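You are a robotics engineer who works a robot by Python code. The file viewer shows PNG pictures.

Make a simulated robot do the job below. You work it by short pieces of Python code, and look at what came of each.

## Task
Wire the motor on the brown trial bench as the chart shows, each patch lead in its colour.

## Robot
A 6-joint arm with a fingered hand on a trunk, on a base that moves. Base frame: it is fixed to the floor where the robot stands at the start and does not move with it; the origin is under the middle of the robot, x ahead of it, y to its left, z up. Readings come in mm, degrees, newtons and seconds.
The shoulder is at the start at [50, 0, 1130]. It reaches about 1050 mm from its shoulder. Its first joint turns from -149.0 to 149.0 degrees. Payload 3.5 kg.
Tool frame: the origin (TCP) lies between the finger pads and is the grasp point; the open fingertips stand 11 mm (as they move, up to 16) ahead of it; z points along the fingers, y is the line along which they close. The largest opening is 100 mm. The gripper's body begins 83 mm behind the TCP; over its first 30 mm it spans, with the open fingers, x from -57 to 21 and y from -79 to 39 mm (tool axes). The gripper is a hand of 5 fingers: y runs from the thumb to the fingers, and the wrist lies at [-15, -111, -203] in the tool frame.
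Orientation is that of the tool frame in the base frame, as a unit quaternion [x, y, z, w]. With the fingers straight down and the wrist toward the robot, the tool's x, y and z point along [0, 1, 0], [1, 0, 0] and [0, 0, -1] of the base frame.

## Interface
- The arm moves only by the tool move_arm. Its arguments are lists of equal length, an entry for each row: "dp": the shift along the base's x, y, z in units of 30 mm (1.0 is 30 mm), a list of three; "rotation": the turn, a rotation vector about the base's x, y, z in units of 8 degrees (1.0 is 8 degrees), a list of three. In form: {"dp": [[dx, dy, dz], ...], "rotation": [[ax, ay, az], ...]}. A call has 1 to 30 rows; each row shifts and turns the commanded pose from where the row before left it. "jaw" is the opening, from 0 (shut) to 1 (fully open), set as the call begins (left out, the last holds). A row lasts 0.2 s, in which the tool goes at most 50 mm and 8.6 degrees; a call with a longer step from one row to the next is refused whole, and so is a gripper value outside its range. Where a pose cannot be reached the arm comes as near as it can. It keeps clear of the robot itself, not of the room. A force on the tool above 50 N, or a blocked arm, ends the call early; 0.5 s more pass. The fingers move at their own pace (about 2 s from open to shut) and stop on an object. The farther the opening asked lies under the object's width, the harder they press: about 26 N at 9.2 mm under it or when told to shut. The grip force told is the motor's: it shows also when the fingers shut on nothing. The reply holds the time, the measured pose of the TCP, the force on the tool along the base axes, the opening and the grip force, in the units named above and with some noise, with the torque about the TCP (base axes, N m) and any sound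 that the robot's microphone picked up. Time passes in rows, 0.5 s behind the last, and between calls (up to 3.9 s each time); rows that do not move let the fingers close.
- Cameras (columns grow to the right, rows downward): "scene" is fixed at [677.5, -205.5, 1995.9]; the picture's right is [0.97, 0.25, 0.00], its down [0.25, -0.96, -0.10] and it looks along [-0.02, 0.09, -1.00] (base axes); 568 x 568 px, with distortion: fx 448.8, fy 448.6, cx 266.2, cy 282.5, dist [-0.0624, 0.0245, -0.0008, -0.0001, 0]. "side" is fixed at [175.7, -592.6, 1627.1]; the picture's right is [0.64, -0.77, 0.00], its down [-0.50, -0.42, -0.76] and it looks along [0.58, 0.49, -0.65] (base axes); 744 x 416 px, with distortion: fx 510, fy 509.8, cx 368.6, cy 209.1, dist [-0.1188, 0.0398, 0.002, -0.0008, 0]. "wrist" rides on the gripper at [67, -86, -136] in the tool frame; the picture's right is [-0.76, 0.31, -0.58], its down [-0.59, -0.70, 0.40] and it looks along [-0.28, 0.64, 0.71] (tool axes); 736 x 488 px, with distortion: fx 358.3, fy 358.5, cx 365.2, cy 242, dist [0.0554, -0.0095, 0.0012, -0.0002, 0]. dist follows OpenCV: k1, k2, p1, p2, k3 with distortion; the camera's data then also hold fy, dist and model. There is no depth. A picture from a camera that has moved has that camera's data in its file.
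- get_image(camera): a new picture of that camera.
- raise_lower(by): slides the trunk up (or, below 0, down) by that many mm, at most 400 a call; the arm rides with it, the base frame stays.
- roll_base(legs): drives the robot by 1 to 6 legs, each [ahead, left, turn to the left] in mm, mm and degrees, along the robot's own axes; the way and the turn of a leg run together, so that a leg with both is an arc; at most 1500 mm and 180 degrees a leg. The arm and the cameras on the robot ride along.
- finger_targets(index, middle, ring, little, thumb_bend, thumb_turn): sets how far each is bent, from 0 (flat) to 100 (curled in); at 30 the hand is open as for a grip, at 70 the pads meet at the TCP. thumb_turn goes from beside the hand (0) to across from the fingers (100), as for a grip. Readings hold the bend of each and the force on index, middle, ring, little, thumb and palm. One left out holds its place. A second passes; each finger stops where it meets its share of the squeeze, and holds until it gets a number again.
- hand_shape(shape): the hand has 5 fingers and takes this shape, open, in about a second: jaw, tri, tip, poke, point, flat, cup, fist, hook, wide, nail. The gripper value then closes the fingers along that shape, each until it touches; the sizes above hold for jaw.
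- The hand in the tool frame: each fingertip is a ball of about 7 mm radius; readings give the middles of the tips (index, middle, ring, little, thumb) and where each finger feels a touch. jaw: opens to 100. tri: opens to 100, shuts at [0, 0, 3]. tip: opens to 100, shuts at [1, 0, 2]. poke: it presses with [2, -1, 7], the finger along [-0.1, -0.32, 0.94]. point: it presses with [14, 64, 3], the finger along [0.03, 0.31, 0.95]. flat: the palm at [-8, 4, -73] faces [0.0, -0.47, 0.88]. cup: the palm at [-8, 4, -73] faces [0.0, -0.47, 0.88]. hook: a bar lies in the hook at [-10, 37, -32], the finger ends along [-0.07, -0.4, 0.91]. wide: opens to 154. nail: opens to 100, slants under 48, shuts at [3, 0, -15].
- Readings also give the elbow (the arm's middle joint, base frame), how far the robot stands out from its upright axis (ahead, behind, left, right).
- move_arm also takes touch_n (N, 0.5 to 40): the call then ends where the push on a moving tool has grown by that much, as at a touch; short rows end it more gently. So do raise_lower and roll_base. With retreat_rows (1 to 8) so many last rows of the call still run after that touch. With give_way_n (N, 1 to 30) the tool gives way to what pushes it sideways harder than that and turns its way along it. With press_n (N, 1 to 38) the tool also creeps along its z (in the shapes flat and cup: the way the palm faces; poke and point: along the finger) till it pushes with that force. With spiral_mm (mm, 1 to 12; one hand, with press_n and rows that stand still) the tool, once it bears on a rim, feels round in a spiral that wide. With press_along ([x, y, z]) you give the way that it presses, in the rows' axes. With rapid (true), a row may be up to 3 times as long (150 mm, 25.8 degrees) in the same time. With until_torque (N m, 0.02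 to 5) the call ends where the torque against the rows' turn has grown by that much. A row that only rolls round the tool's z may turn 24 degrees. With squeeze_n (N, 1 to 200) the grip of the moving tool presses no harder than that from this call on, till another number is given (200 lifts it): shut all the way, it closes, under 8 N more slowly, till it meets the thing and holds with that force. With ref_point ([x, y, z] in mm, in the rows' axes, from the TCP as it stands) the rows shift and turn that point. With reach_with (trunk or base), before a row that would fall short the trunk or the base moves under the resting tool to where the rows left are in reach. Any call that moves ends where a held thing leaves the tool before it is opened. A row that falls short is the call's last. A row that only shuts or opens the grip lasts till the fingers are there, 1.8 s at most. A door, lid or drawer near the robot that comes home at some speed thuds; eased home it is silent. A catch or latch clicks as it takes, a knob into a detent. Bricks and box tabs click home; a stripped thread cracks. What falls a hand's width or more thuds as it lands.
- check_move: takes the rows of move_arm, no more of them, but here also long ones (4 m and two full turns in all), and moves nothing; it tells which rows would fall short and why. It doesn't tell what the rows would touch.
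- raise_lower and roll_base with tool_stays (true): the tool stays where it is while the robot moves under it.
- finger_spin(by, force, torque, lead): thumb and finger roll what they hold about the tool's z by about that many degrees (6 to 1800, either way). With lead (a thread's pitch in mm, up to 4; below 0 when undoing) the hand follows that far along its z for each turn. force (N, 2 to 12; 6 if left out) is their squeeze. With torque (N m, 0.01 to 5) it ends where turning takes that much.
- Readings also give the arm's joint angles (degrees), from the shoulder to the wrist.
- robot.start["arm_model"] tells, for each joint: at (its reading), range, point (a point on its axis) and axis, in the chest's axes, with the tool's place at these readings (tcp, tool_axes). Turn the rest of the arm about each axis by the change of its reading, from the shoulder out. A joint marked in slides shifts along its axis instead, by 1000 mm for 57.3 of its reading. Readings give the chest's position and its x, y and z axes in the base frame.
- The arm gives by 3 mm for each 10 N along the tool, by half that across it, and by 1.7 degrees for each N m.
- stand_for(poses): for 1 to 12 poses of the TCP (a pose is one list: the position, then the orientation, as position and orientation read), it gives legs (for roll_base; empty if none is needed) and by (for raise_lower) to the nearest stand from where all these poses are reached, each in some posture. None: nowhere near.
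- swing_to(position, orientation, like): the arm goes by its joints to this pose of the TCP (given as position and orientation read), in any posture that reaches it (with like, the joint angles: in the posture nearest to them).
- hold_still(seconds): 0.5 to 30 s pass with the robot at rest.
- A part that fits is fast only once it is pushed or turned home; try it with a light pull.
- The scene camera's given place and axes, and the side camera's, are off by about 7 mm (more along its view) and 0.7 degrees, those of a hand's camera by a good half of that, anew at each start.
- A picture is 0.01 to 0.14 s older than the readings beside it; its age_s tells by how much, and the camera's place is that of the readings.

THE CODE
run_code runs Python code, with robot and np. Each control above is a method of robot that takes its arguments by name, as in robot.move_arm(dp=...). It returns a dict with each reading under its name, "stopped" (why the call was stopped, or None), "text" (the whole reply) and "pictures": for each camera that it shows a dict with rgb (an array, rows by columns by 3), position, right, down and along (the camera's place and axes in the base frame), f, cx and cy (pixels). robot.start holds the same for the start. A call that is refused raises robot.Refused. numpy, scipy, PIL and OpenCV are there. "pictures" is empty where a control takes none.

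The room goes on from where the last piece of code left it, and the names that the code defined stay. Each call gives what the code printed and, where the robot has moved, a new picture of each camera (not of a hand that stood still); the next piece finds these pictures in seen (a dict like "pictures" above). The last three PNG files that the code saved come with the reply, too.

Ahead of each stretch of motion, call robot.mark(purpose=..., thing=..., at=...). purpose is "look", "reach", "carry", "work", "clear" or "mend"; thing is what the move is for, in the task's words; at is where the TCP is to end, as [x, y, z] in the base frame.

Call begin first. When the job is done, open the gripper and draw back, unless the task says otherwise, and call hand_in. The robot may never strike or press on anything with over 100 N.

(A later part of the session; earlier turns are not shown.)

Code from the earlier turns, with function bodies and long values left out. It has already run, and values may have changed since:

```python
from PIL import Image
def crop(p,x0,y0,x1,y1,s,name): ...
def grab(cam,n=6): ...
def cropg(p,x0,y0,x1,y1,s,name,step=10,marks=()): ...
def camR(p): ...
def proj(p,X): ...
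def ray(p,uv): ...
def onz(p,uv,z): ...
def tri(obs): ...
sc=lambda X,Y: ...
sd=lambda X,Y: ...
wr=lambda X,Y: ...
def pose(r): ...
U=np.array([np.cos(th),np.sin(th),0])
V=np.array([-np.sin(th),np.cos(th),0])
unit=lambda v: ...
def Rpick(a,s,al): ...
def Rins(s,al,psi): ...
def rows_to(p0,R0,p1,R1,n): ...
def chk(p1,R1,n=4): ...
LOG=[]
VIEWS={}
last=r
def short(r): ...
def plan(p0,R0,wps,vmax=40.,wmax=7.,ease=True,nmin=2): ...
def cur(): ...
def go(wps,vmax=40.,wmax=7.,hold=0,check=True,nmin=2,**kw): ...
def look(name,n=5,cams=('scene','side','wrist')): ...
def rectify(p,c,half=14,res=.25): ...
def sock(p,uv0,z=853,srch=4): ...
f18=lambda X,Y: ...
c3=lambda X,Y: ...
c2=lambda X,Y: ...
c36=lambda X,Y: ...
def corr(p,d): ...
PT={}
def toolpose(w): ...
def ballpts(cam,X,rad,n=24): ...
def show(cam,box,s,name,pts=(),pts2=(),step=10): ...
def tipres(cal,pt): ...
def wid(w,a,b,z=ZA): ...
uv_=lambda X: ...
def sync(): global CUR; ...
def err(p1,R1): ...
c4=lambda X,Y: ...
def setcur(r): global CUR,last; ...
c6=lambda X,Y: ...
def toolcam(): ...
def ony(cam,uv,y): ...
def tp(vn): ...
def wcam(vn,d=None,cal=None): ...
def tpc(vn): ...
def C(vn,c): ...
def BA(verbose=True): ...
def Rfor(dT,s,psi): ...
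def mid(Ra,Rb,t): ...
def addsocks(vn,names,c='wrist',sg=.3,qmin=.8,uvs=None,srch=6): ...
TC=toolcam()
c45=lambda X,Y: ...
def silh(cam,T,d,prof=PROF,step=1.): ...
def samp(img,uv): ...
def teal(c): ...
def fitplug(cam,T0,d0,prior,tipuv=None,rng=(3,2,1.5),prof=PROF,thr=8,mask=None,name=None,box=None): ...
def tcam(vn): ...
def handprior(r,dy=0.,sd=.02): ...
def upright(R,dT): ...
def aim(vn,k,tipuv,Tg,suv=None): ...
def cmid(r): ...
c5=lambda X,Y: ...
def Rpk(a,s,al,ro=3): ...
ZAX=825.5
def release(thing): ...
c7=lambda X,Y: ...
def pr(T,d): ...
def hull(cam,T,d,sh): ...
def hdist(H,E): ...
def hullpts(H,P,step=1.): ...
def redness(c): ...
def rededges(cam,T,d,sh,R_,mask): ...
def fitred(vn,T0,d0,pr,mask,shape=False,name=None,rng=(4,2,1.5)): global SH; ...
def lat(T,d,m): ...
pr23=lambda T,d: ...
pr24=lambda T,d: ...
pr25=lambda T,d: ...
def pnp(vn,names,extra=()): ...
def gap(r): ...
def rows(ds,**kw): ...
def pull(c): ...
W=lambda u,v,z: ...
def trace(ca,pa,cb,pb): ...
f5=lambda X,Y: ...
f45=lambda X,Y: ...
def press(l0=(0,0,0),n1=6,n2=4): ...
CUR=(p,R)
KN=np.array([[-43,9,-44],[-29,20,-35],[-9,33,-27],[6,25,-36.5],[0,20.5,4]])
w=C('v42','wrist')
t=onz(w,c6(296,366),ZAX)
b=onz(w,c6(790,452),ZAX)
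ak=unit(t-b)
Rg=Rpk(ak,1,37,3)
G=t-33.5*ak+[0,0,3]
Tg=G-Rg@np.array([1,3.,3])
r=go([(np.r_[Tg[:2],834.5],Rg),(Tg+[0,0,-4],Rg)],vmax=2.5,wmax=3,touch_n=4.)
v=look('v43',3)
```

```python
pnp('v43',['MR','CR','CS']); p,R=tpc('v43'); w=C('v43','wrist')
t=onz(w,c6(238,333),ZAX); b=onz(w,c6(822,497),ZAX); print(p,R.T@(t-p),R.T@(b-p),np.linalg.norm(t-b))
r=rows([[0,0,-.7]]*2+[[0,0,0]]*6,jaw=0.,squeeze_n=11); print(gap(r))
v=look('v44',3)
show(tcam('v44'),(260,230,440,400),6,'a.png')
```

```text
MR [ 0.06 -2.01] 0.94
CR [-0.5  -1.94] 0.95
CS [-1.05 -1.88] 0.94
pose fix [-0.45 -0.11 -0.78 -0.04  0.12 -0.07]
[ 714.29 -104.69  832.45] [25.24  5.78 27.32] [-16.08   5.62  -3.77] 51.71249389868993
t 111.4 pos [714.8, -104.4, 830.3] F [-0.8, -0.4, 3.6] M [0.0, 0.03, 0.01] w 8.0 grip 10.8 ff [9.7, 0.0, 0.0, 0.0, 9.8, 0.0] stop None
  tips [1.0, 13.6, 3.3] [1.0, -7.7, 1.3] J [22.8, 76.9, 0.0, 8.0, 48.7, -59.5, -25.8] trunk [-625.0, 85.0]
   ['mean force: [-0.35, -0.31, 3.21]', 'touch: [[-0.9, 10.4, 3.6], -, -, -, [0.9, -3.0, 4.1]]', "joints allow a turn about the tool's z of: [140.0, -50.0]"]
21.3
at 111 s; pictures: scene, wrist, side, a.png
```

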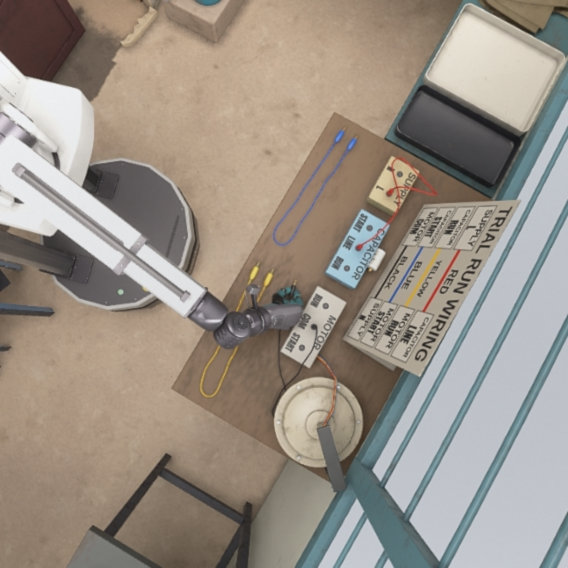

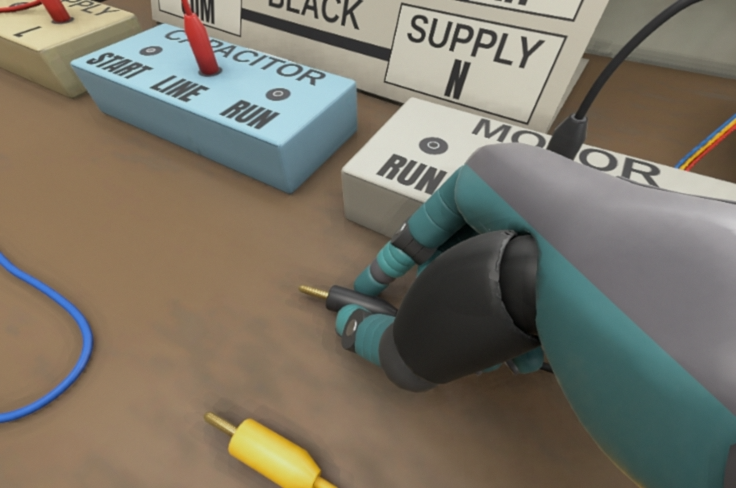

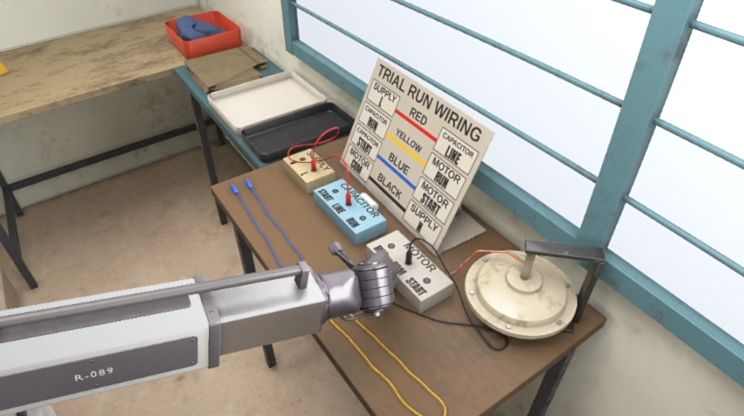

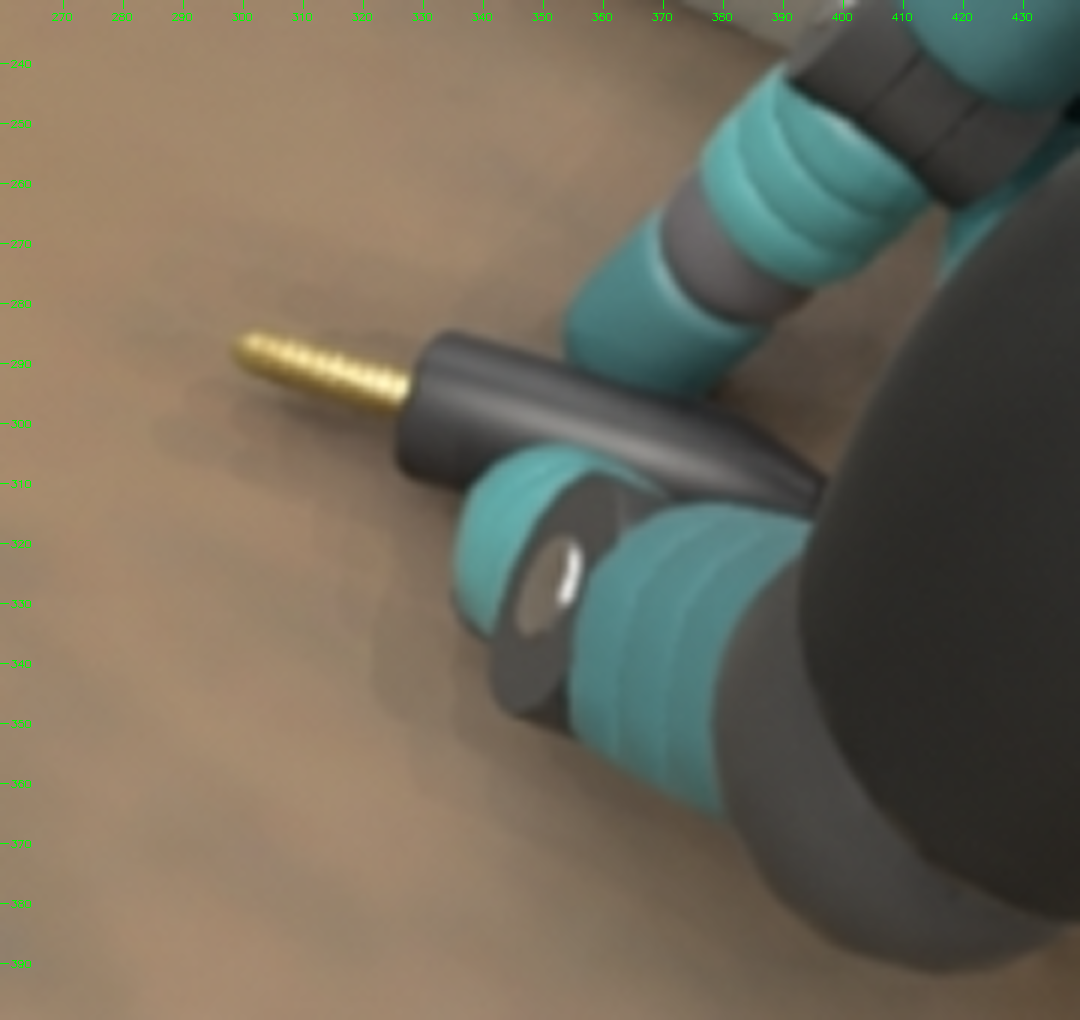

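```python
v=VIEWS['v44']
cropg(v['scene'],360,135,450,225,11,'a.png',5); cropg(v['side'],270,110,360,200,11,'b.png',5)
p,R=tpc('v44'); m=cmid(v['r'])
Tk=ony(TC,c6(232,346),m[1]); dk=unit(Tk-ony(TC,c6(822,503),m[1])); print(Tk,dk,lat(Tk,dk,m),(Tk-m)@dk)
for ps in(60,75,90,100):
    Ri=Rfor(dk,1,ps); X=PT['SN']-[0,0,25]-Ri@Tk
    print(ps,robot.check_move(**rows_to(*CUR,X,Ri,6))['text'].split('\n')[0], np.linalg.norm(X+Ri@[-15,-111,-203]-[50,0,1130]))
```

```text
[25.49  3.7  26.04] [0.79 0.   0.62] [-1.03  0.    1.31] 33.752593996237565
60 every row is in reach 742.3328136804898
75 every row is in reach 722.9422781484813
90 every row is in reach 719.3648956426626
100 every row is in reach 726.0885582177992
at 111 s; pictures: scene, wrist, side, a.png, b.png
```

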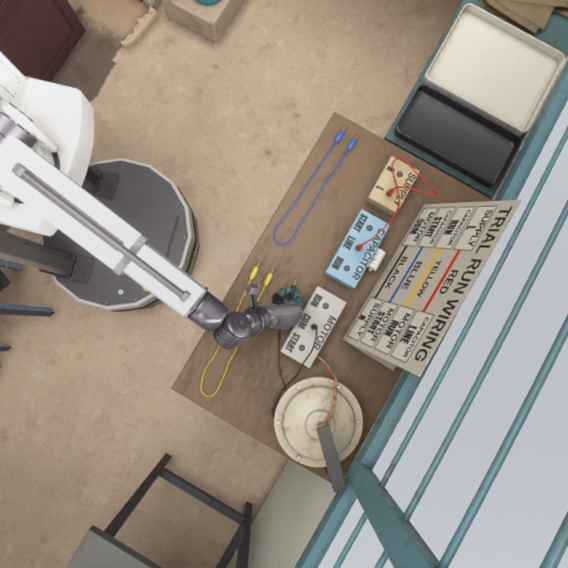

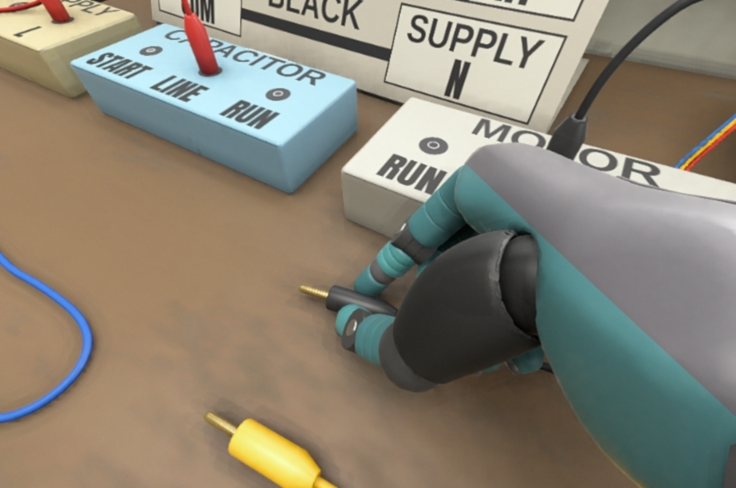

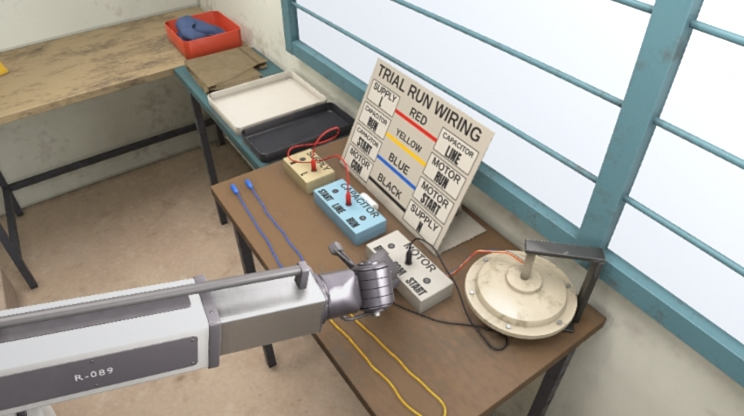

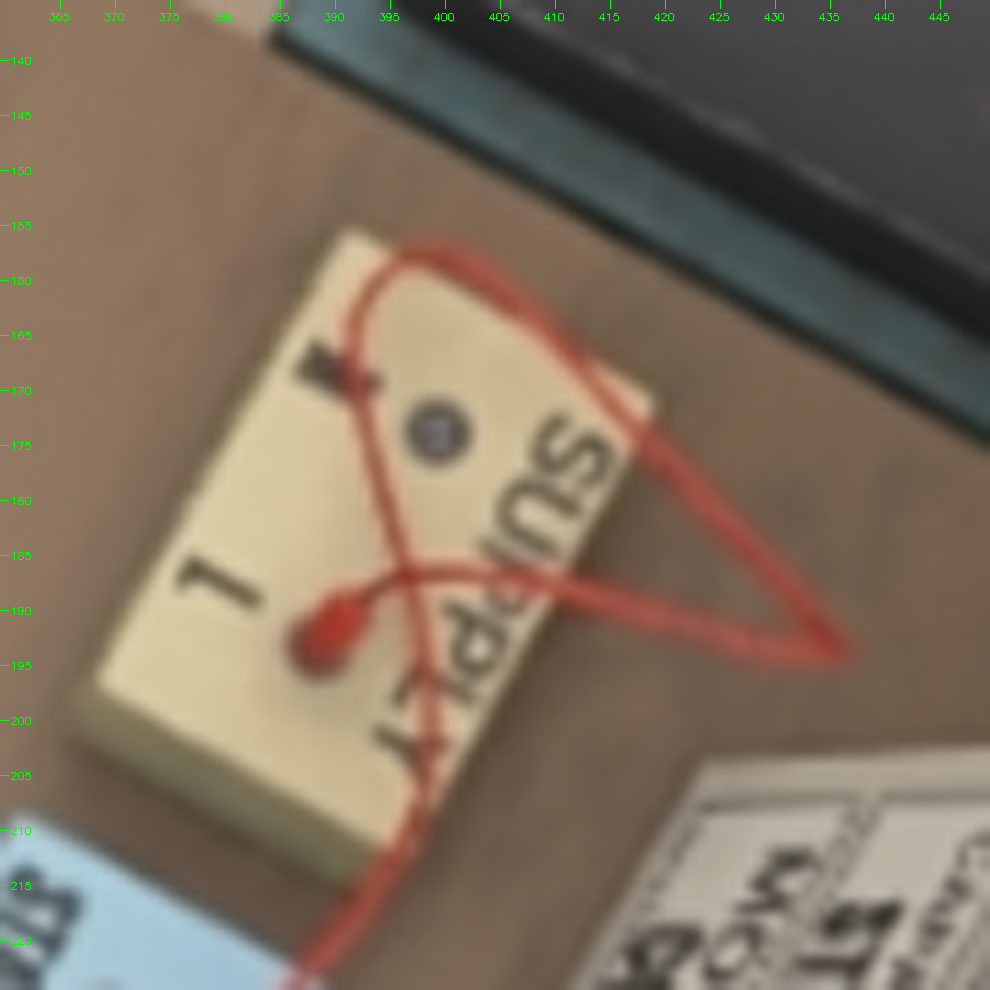

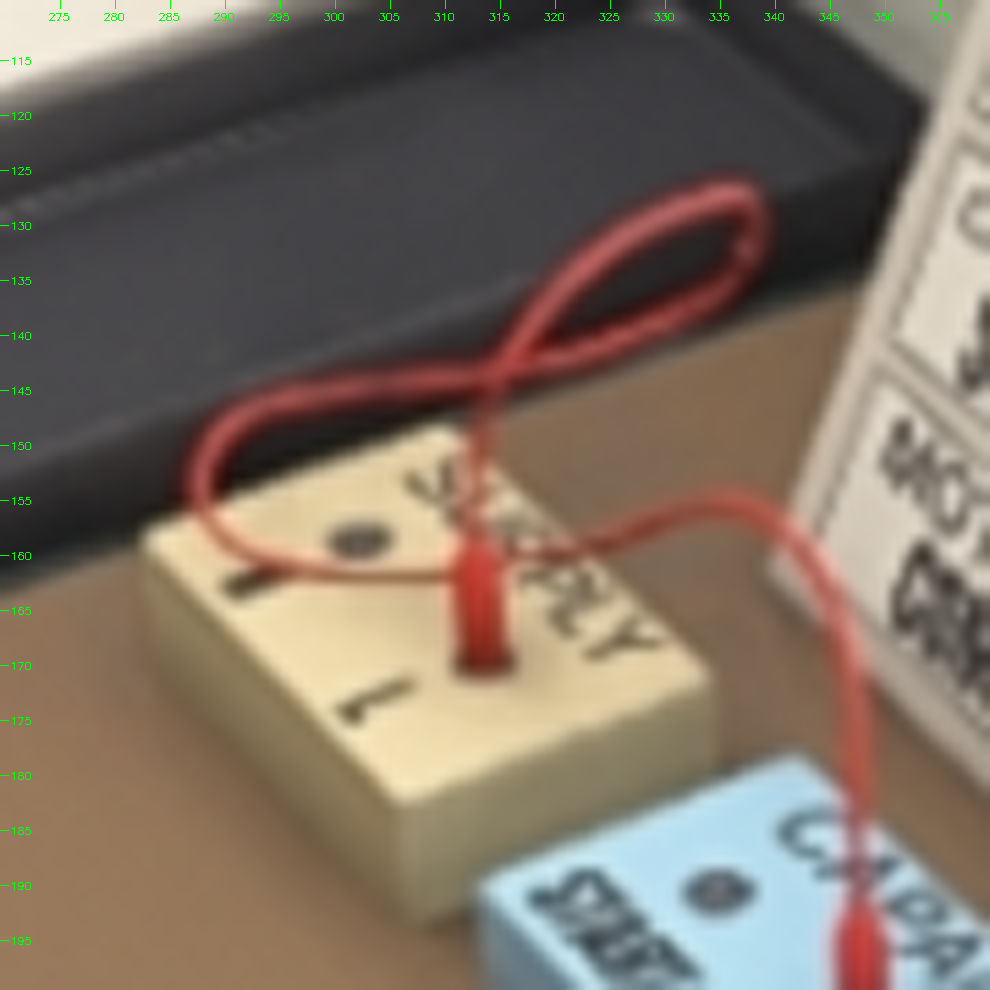

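```python
dk=unit([.80,0,.60]); Tk=np.array([25.9,3.7,25.4])
Ri=Rfor(dk,1,75); Th=PT['SN']+[0,0,42]-Ri@Tk; print(Th)
p,R=CUR
robot.mark(purpose='carry',thing='black patch lead, second plug to SUPPLY N',at=list(Th))
r=go([(p+[-1,0,10],R),(p-U*12+[0,0,65],mid(R,Ri,.08)),(W(690,190,975),mid(R,Ri,.45)),(W(715,380,985),mid(R,Ri,.85)),(Th-U*25+[0,0,25],Ri),(Th,Ri)],vmax=28,wmax=6)
print(CUR[0]-Th,gap(r))
v=look('v45',4)
w=C('v45','wrist'); show(w,(190,190,430,400),5,'a.png',[proj(w,PT['SN']),proj(TC,Tk)])
cropg(v['side'],240,80,470,330,4.5,'b.png',20); cropg(v['scene'],260,120,450,380,4.5,'c.png',20)
```

```text
[906.19 260.9  937.47]
t 114.6 pos [728.7, 45.8, 978.1] F [0.7, -0.2, 0.3] M [0.0, 0.02, -0.02] w 0.1 grip 7.4 ff [0.0, 0.1, 0.1, 0.0, 0.0, 0.0] stop stopped in row 14: the held thing left the tool; the commanded pose is now the measured one
  tips [2.1, 8.9, 2.0] [0.5, -3.3, 1.9] J [0.6, 92.4, 0.0, 3.2, 20.4, -45.5, -44.4] trunk [-625.0, 85.0]
   ["joints allow a turn about the tool's z of: [190.0, -140.0]", 'heard: thud', 'stopped in row 14: the held thing left the tool; the commanded pose is now the measured one']
[-177.96 -214.79   40.95] 12.2
at 115 s; pictures: scene, wrist, side, a.png, b.png, c.png
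```

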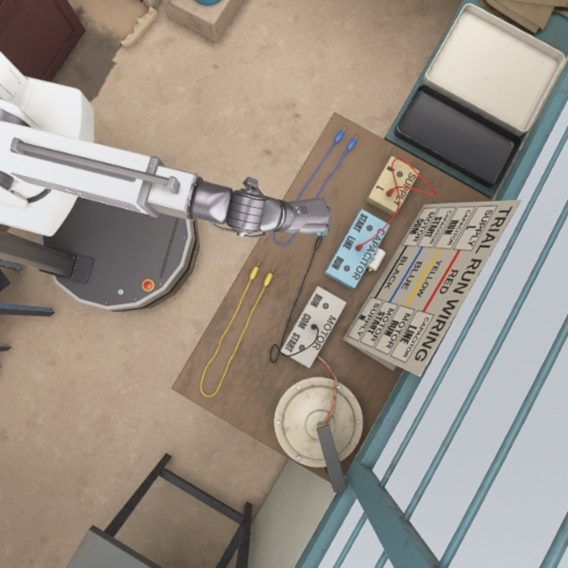

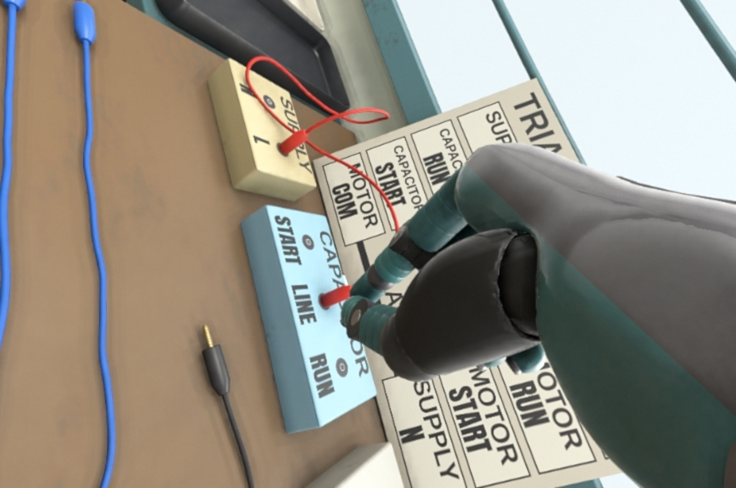

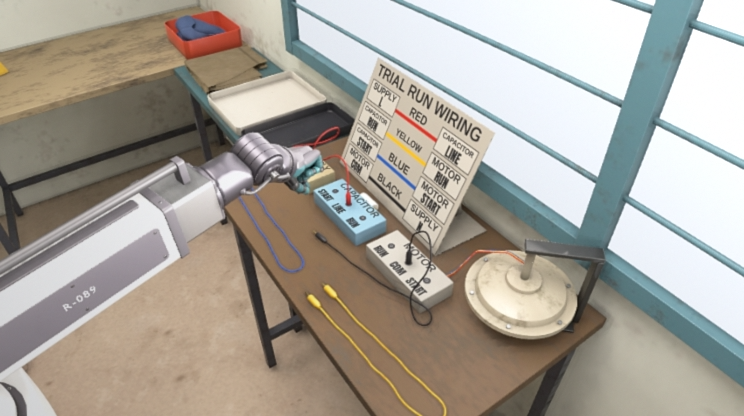

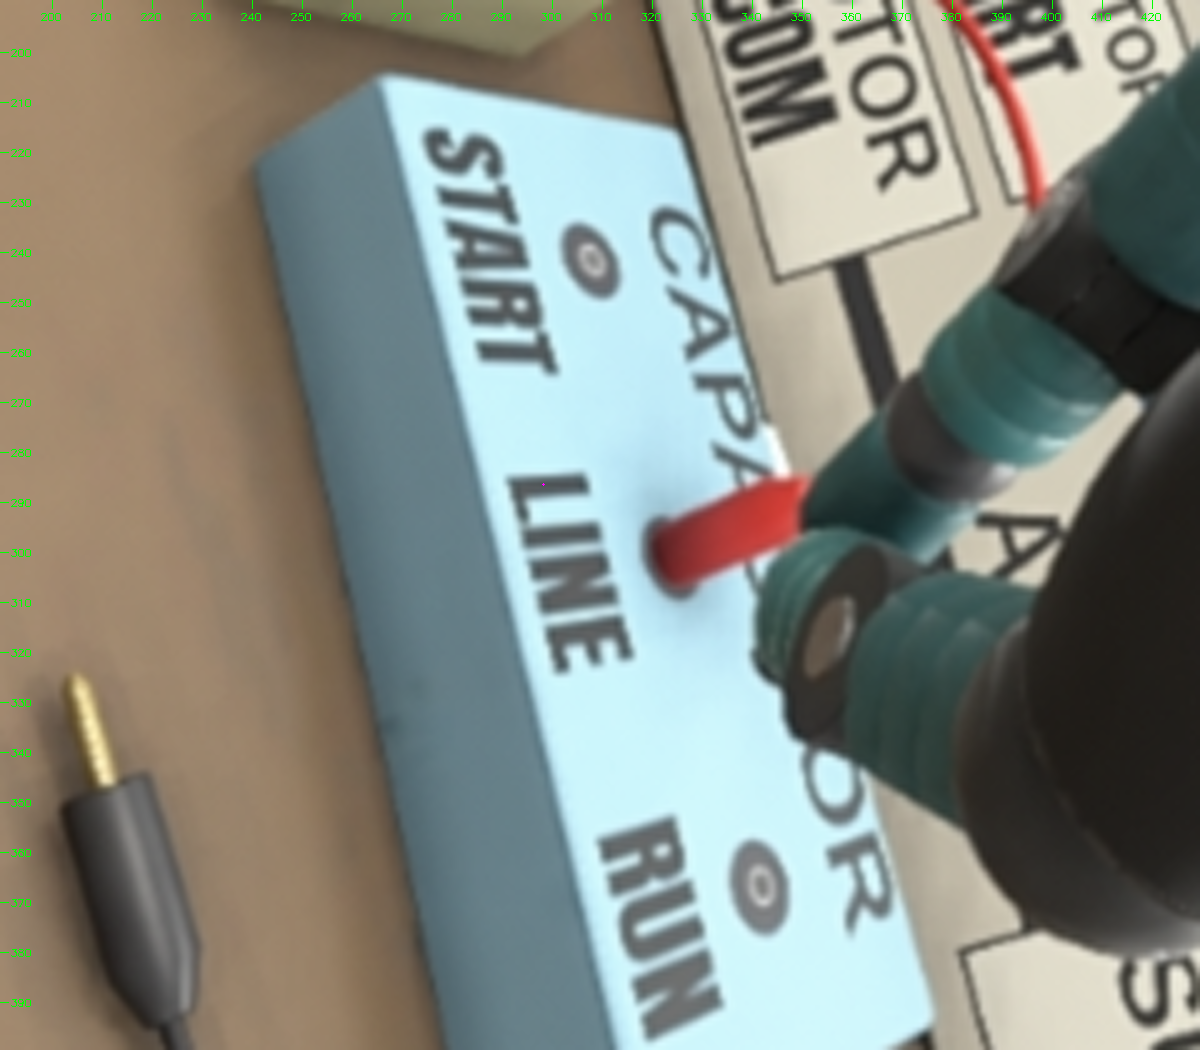

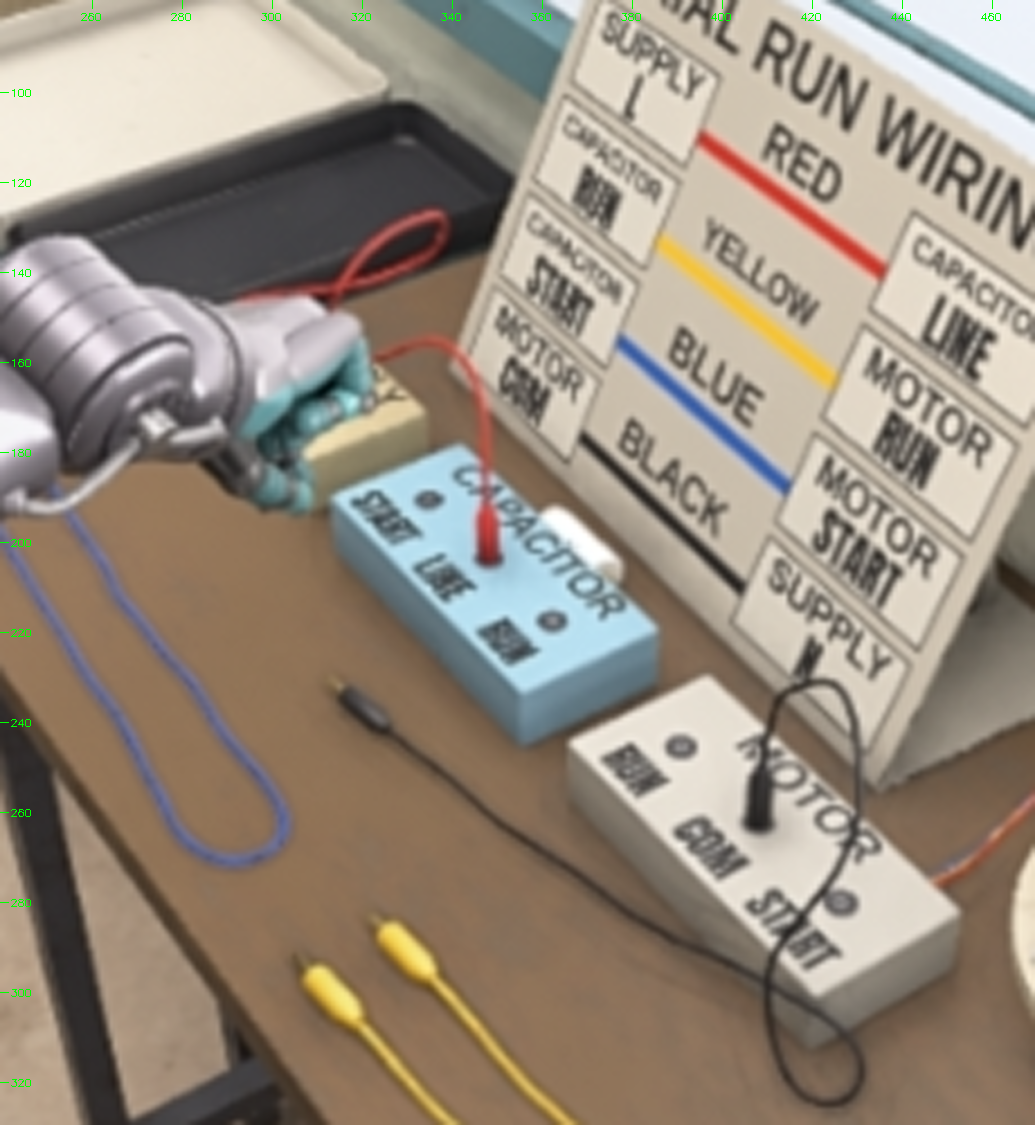

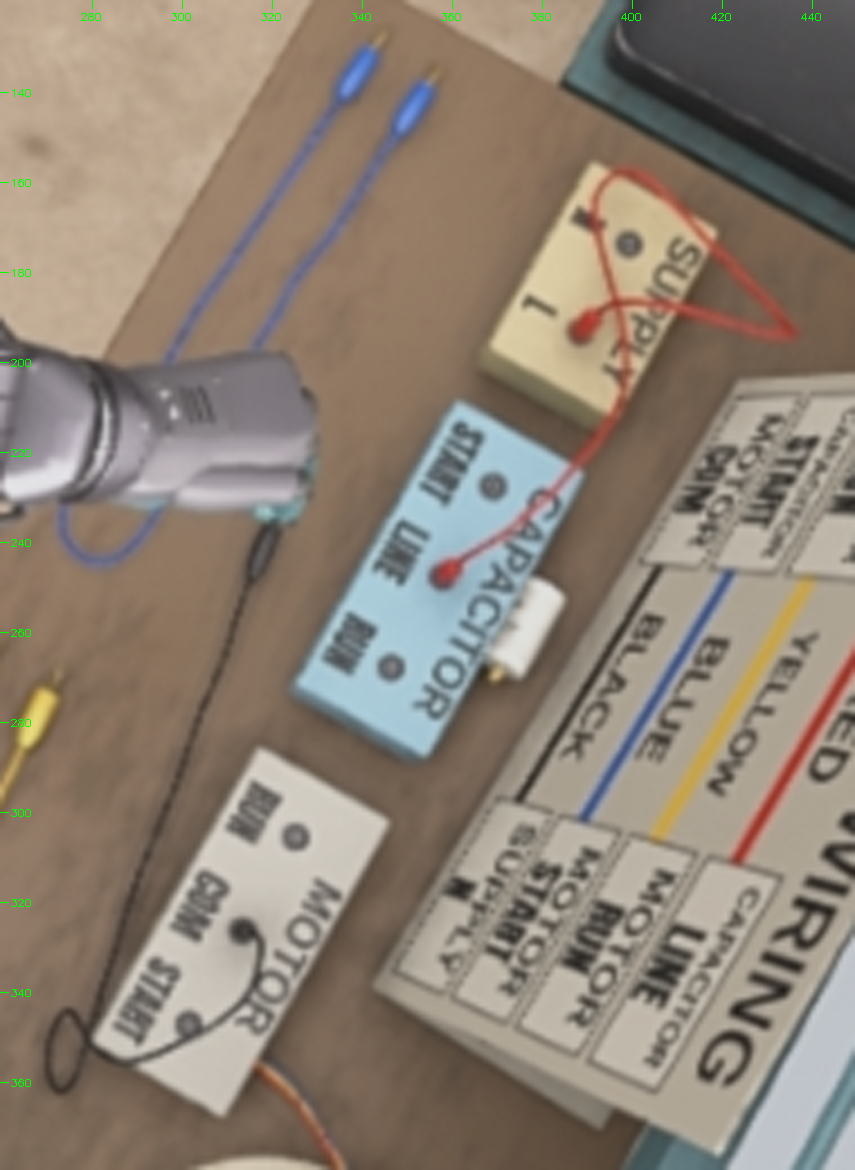

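```python
v=look('v46',8)
cropg(v['side'],380,215,470,335,9,'a.png',10); cropg(v['scene'],255,305,335,380,13,'b.png',5)
pnp('v46',['CS','CR','SN'])
w=C('v46','wrist'); c5b=lambda X,Y:np.array([X/5+190-.5,Y/5+190-.5])
t=onz(w,c5b(74,672),ZAX); b=onz(w,c5b(170,1020),ZAX); ak=unit(t-b); print(t,ak,np.linalg.norm(t-b),uv_(t),np.degrees(np.arctan2(-ak@U,ak@V)))
print(LOG[-1]['text'])
```

```text
CS [-0.02  0.5 ] 0.97
CR [-0.08  0.51] 0.97
SN [-0.04  0.13] 0.85
pose fix [ 0.23  0.3   0.01 -0.01 -0.02  0.01]
[757.51  72.11 825.5 ] [0.16 0.99 0.  ] 51.47607596677314 [711.17 270.68] 6.127513788350467
clock: 114.6
position: [728.7, 45.8, 978.1]
orientation: [0.486, 0.86, 0.032, 0.152]
ft_force: [0.7, -0.2, 0.3]
moment: [0.0, 0.02, -0.02]
gripper_width: 0.1
finger_force: 7.4
shape: tip
bend: [70.0, 100.0, 100.0, 100.0, 70.0, 100.0]
finger forces: [0.0, 0.1, 0.1, 0.0, 0.0, 0.0]
fingertips: [[2.1, 8.9, 2.0], [-7.7, -14.8, -47.8], [-23.3, -19.1, -54.4], [-31.7, -17.9, -61.6], [0.5, -3.3, 1.9]]
joint angles: [0.6, 92.4, 0.0, 3.2, 20.4, -45.5, -44.4]
elbow: [487.7, -6.8, 1150.7]
joints allow a turn about the tool's z of: [190.0, -140.0]
trunk travel left (down, up): [-625.0, 85.0]
robot x, y, heading: [2.5, -0.4, 0.1]
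stands out: [759.0, 310.0, 310.0, 310.0]
chest position: [-0.6, 0.8, 1129.5]
chest axes: [[1.0, 0.0004, 0.0007], [-0.0004, 1.0, 0.0], [-0.0007, 0.0, 1.0]]
heard: thud
stopped in row 14: the held thing left the tool; the commanded pose is now the measured one
at 115 s; pictures: a.png, b.png
```

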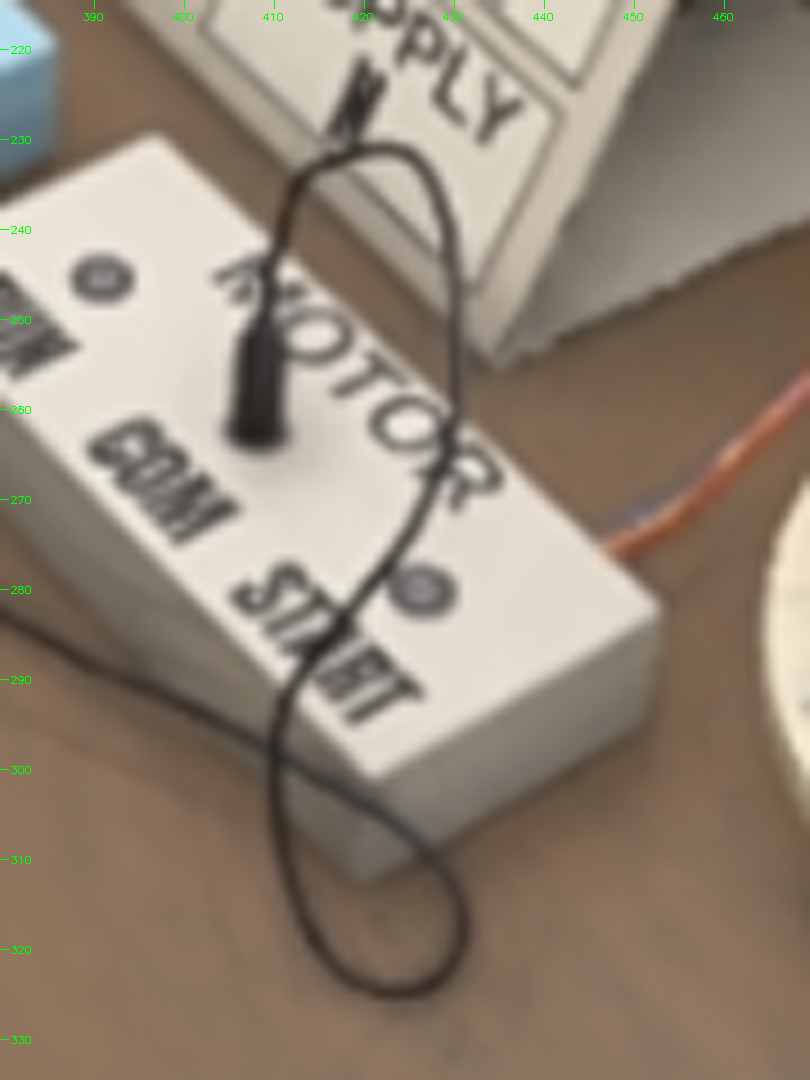

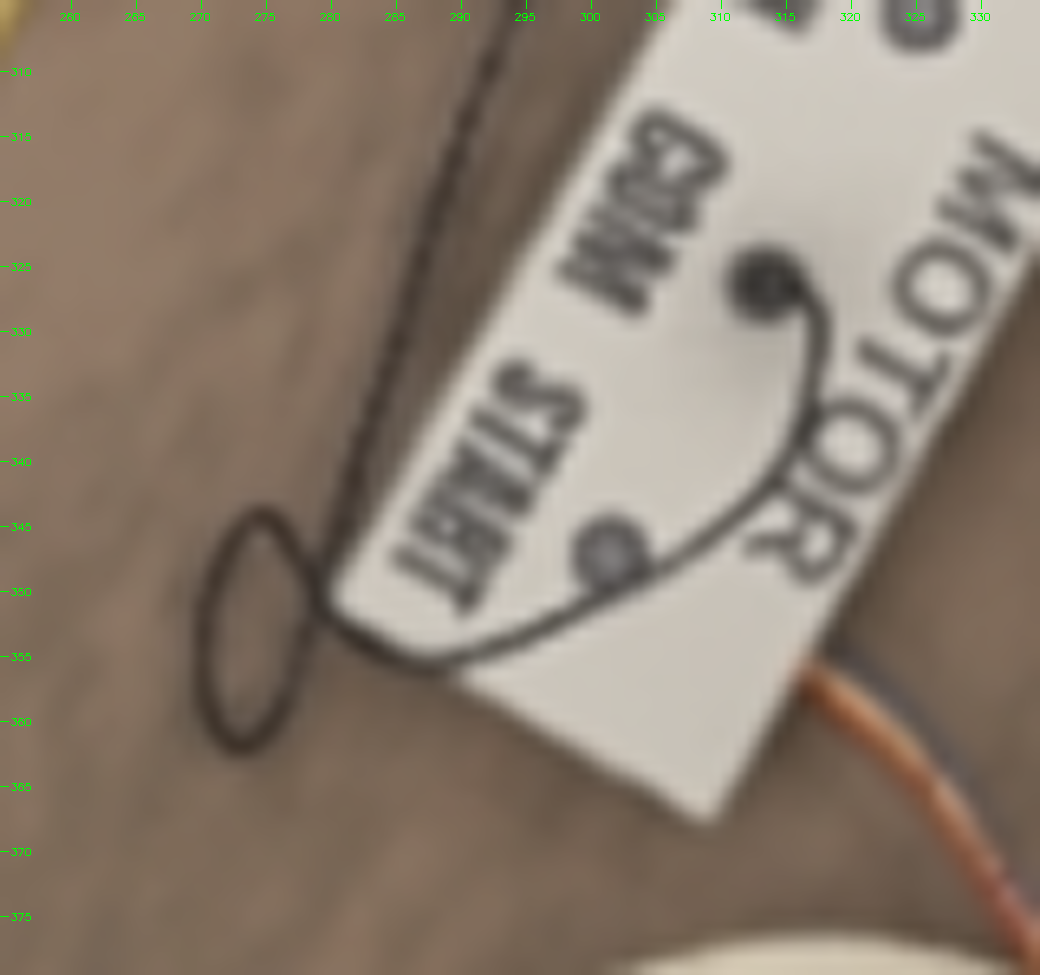

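```python
look('v47')
Image.fromarray(VIEWS['v47']['wrist']['rgb']).resize((1472,976),Image.BICUBIC).save('w.png')
s=C('v47','scene'); print(proj(s,np.array([757.5,72.1,825.5])))
cropg(s,230,50,480,350,4,'s.png',20)
Image.fromarray(VIEWS['v47']['side']['rgb']).resize((1488,832),Image.BICUBIC).save('d.png')
print(last['text'])
print(KN)
```

```text
[322.87 230.93]
clock: 114.6
position: [728.7, 45.8, 978.1]
orientation: [0.486, 0.86, 0.032, 0.152]
ft_force: [0.7, -0.2, 0.3]
moment: [0.0, 0.02, -0.02]
gripper_width: 0.1
finger_force: 7.4
shape: tip
bend: [70.0, 100.0, 100.0, 100.0, 70.0, 100.0]
finger forces: [0.0, 0.1, 0.1, 0.0, 0.0, 0.0]
fingertips: [[2.1, 8.9, 2.0], [-7.7, -14.8, -47.8], [-23.3, -19.1, -54.4], [-31.7, -17.9, -61.6], [0.5, -3.3, 1.9]]
joint angles: [0.6, 92.4, 0.0, 3.2, 20.4, -45.5, -44.4]
elbow: [487.7, -6.8, 1150.7]
joints allow a turn about the tool's z of: [190.0, -140.0]
trunk travel left (down, up): [-625.0, 85.0]
robot x, y, heading: [2.5, -0.4, 0.1]
stands out: [759.0, 310.0, 310.0, 310.0]
chest position: [-0.6, 0.8, 1129.5]
chest axes: [[1.0, 0.0004, 0.0007], [-0.0004, 1.0, 0.0], [-0.0007, 0.0, 1.0]]
heard: thud
stopped in row 14: the held thing left the tool; the commanded pose is now the measured one
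[[-43.    9.  -44. ]
 [-29.   20.  -35. ]
 [ -9.   33.  -27. ]
 [  6.   25.  -36.5]
 [  0.   20.5   4. ]]
at 115 s; pictures: w.png, s.png, d.png
```

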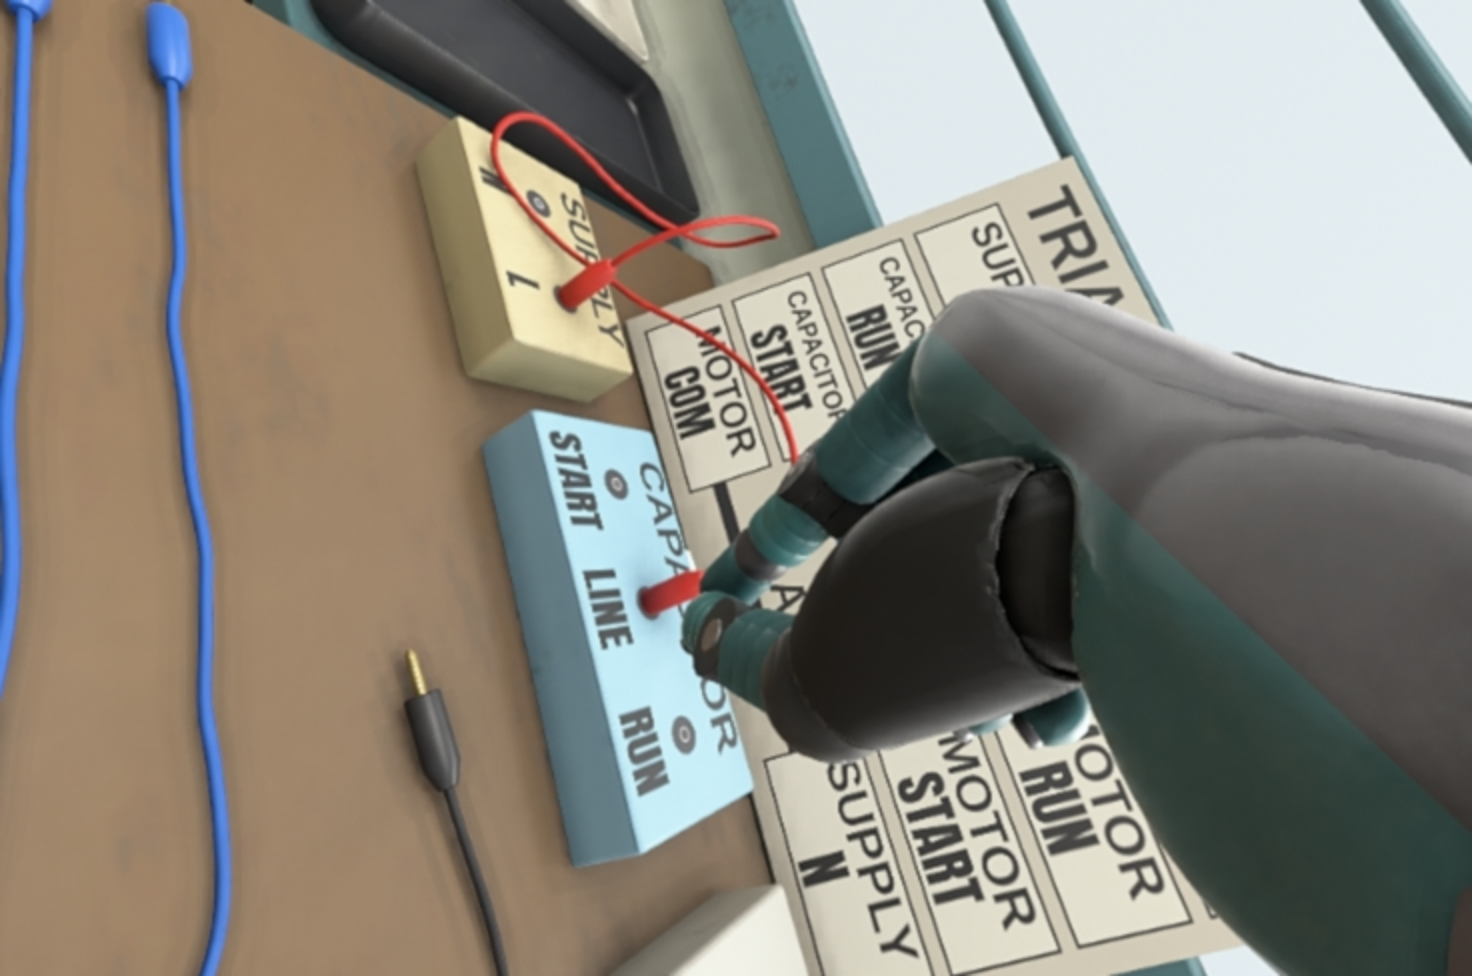

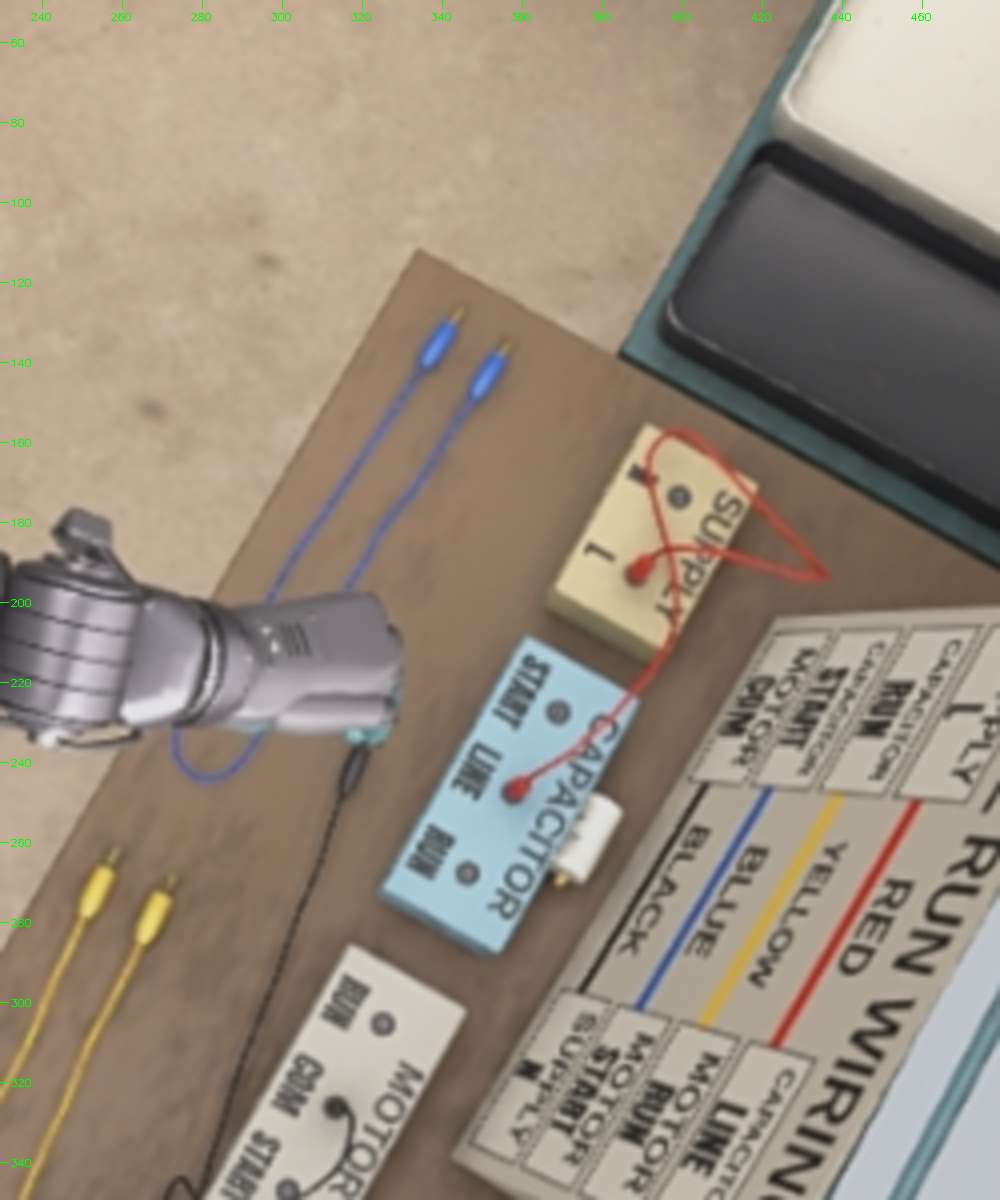

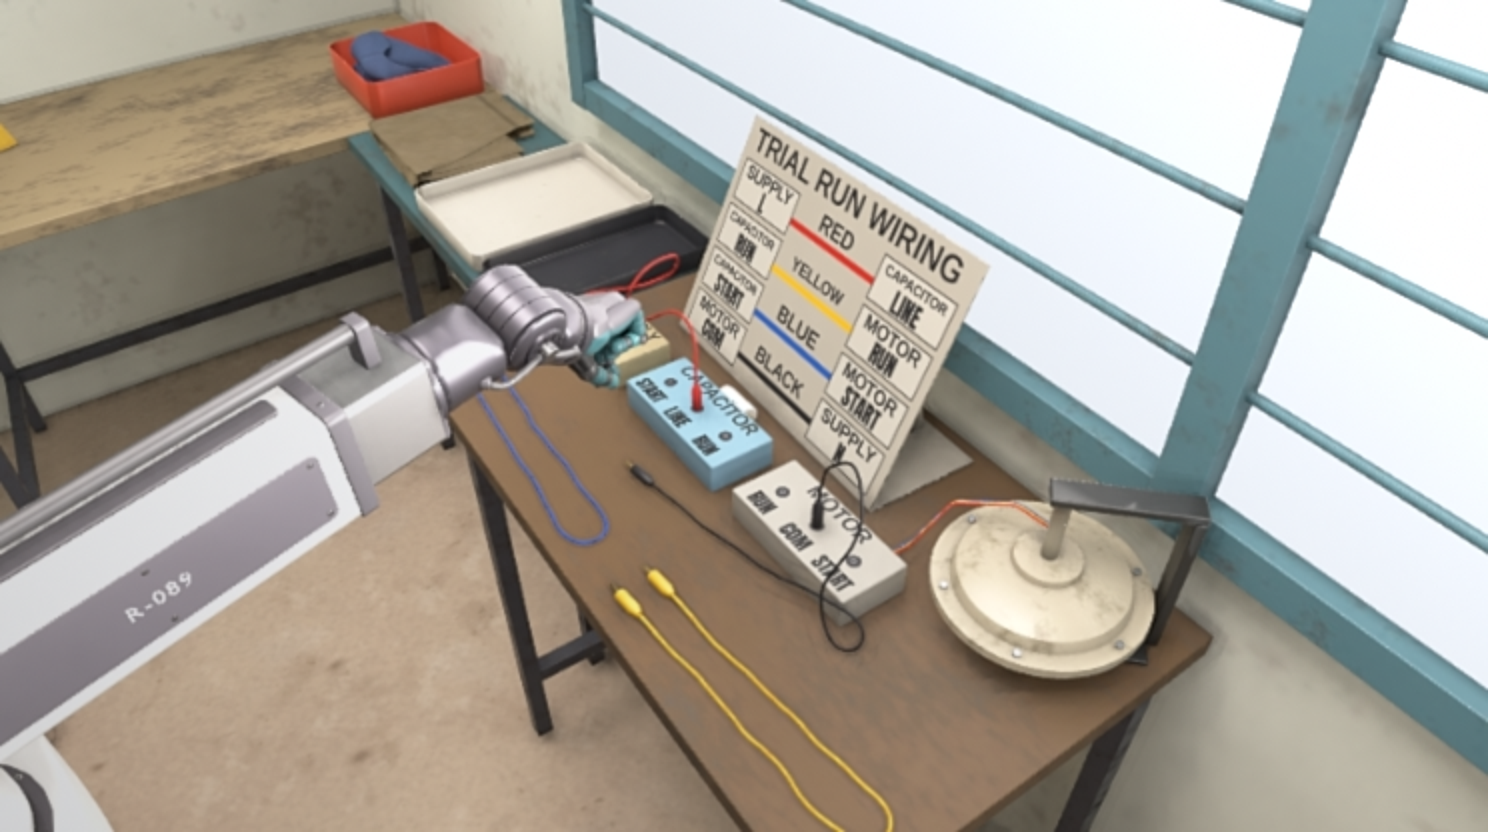

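```python
look('v47',12)
s=C('v47','scene'); d=C('v47','side')
cropg(s,220,270,380,420,7,'s.png',20)
cropg(d,340,215,480,345,8,'d.png',20)
print(len(LOG))
for r in LOG[-8:]:
    print(r['clock'],r['position'],r['orientation'],r['ft_force'],r['moment'],r['finger forces'],r['fingertips'][0],r['fingertips'][4],r.get('touch'),r['stopped'])
```

```text
60
97.6 [895.5, 206.0, 880.0] [0.895, 0.236, 0.364, -0.099] [1.7, 3.0, -5.7] [0.03, 0.02, 0.03] [21.1, 0.0, 0.1, 0.0, 21.9, 0.0] [1.8, 12.8, 2.2] [-0.8, -6.8, 2.1] [[0.3, 9.5, 2.1], None, None, None, [-2.5, -2.8, 0.8]] None
99.9 [873.3, 193.9, 885.8] [0.895, 0.237, 0.364, -0.098] [0.1, 0.8, 0.2] [0.0, 0.01, -0.02] [0.0, 0.0, 0.0, 0.1, 0.1, 0.0] [-0.1, 21.0, 4.0] [0.3, -22.2, 2.0] None None
102.8 [734.4, -104.9, 853.1] [0.88, 0.365, 0.266, -0.151] [0.4, -0.7, 0.2] [0.01, -0.01, -0.03] [0.0, 0.0, 0.0, 0.2, 0.1, 0.0] [-0.1, 21.0, 4.0] [0.3, -22.2, 2.0] None None
104.3 [733.6, -103.3, 833.1] [0.879, 0.368, 0.263, -0.149] [0.3, 0.4, -0.1] [-0.02, -0.02, -0.05] [0.0, 0.0, 0.0, 0.0, 0.0, 0.0] [-0.1, 21.0, 4.0] [0.3, -22.2, 2.0] None None
106.4 [710.3, -97.8, 834.8] [0.739, 0.603, 0.209, -0.216] [1.0, 0.2, -0.2] [-0.04, -0.01, -0.02] [0.1, 0.1, 0.1, 0.0, 0.0, 0.0] [-0.1, 21.0, 4.0] [0.3, -22.2, 2.0] None None
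108.5 [715.6, -105.0, 833.0] [0.69, 0.65, 0.212, -0.237] [-0.3, -0.2, 1.8] [0.01, -0.02, 0.03] [1.6, 0.0, 0.0, 0.0, 0.0, 0.0] [-0.1, 21.0, 4.0] [0.3, -22.2, 2.0] [[-4.4, 25.4, 9.1], None, None, None, None] stopped in row 8: the force on the tool changed by as much as was asked; the commanded pose now lies on the row's line, as far along as the tool got
111.4 [714.8, -104.4, 830.3] [0.691, 0.649, 0.212, -0.237] [-0.8, -0.4, 3.6] [0.0, 0.03, 0.01] [9.7, 0.0, 0.0, 0.0, 9.8, 0.0] [1.0, 13.6, 3.3] [1.0, -7.7, 1.3] [[-0.9, 10.4, 3.6], None, None, None, [0.9, -3.0, 4.1]] None
114.6 [728.7, 45.8, 978.1] [0.486, 0.86, 0.032, 0.152] [0.7, -0.2, 0.3] [0.0, 0.02, -0.02] [0.0, 0.1, 0.1, 0.0, 0.0, 0.0] [2.1, 8.9, 2.0] [0.5, -3.3, 1.9] None stopped in row 14: the held thing left the tool; the commanded pose is now the measured one
at 115 s; pictures: s.png, d.png
```

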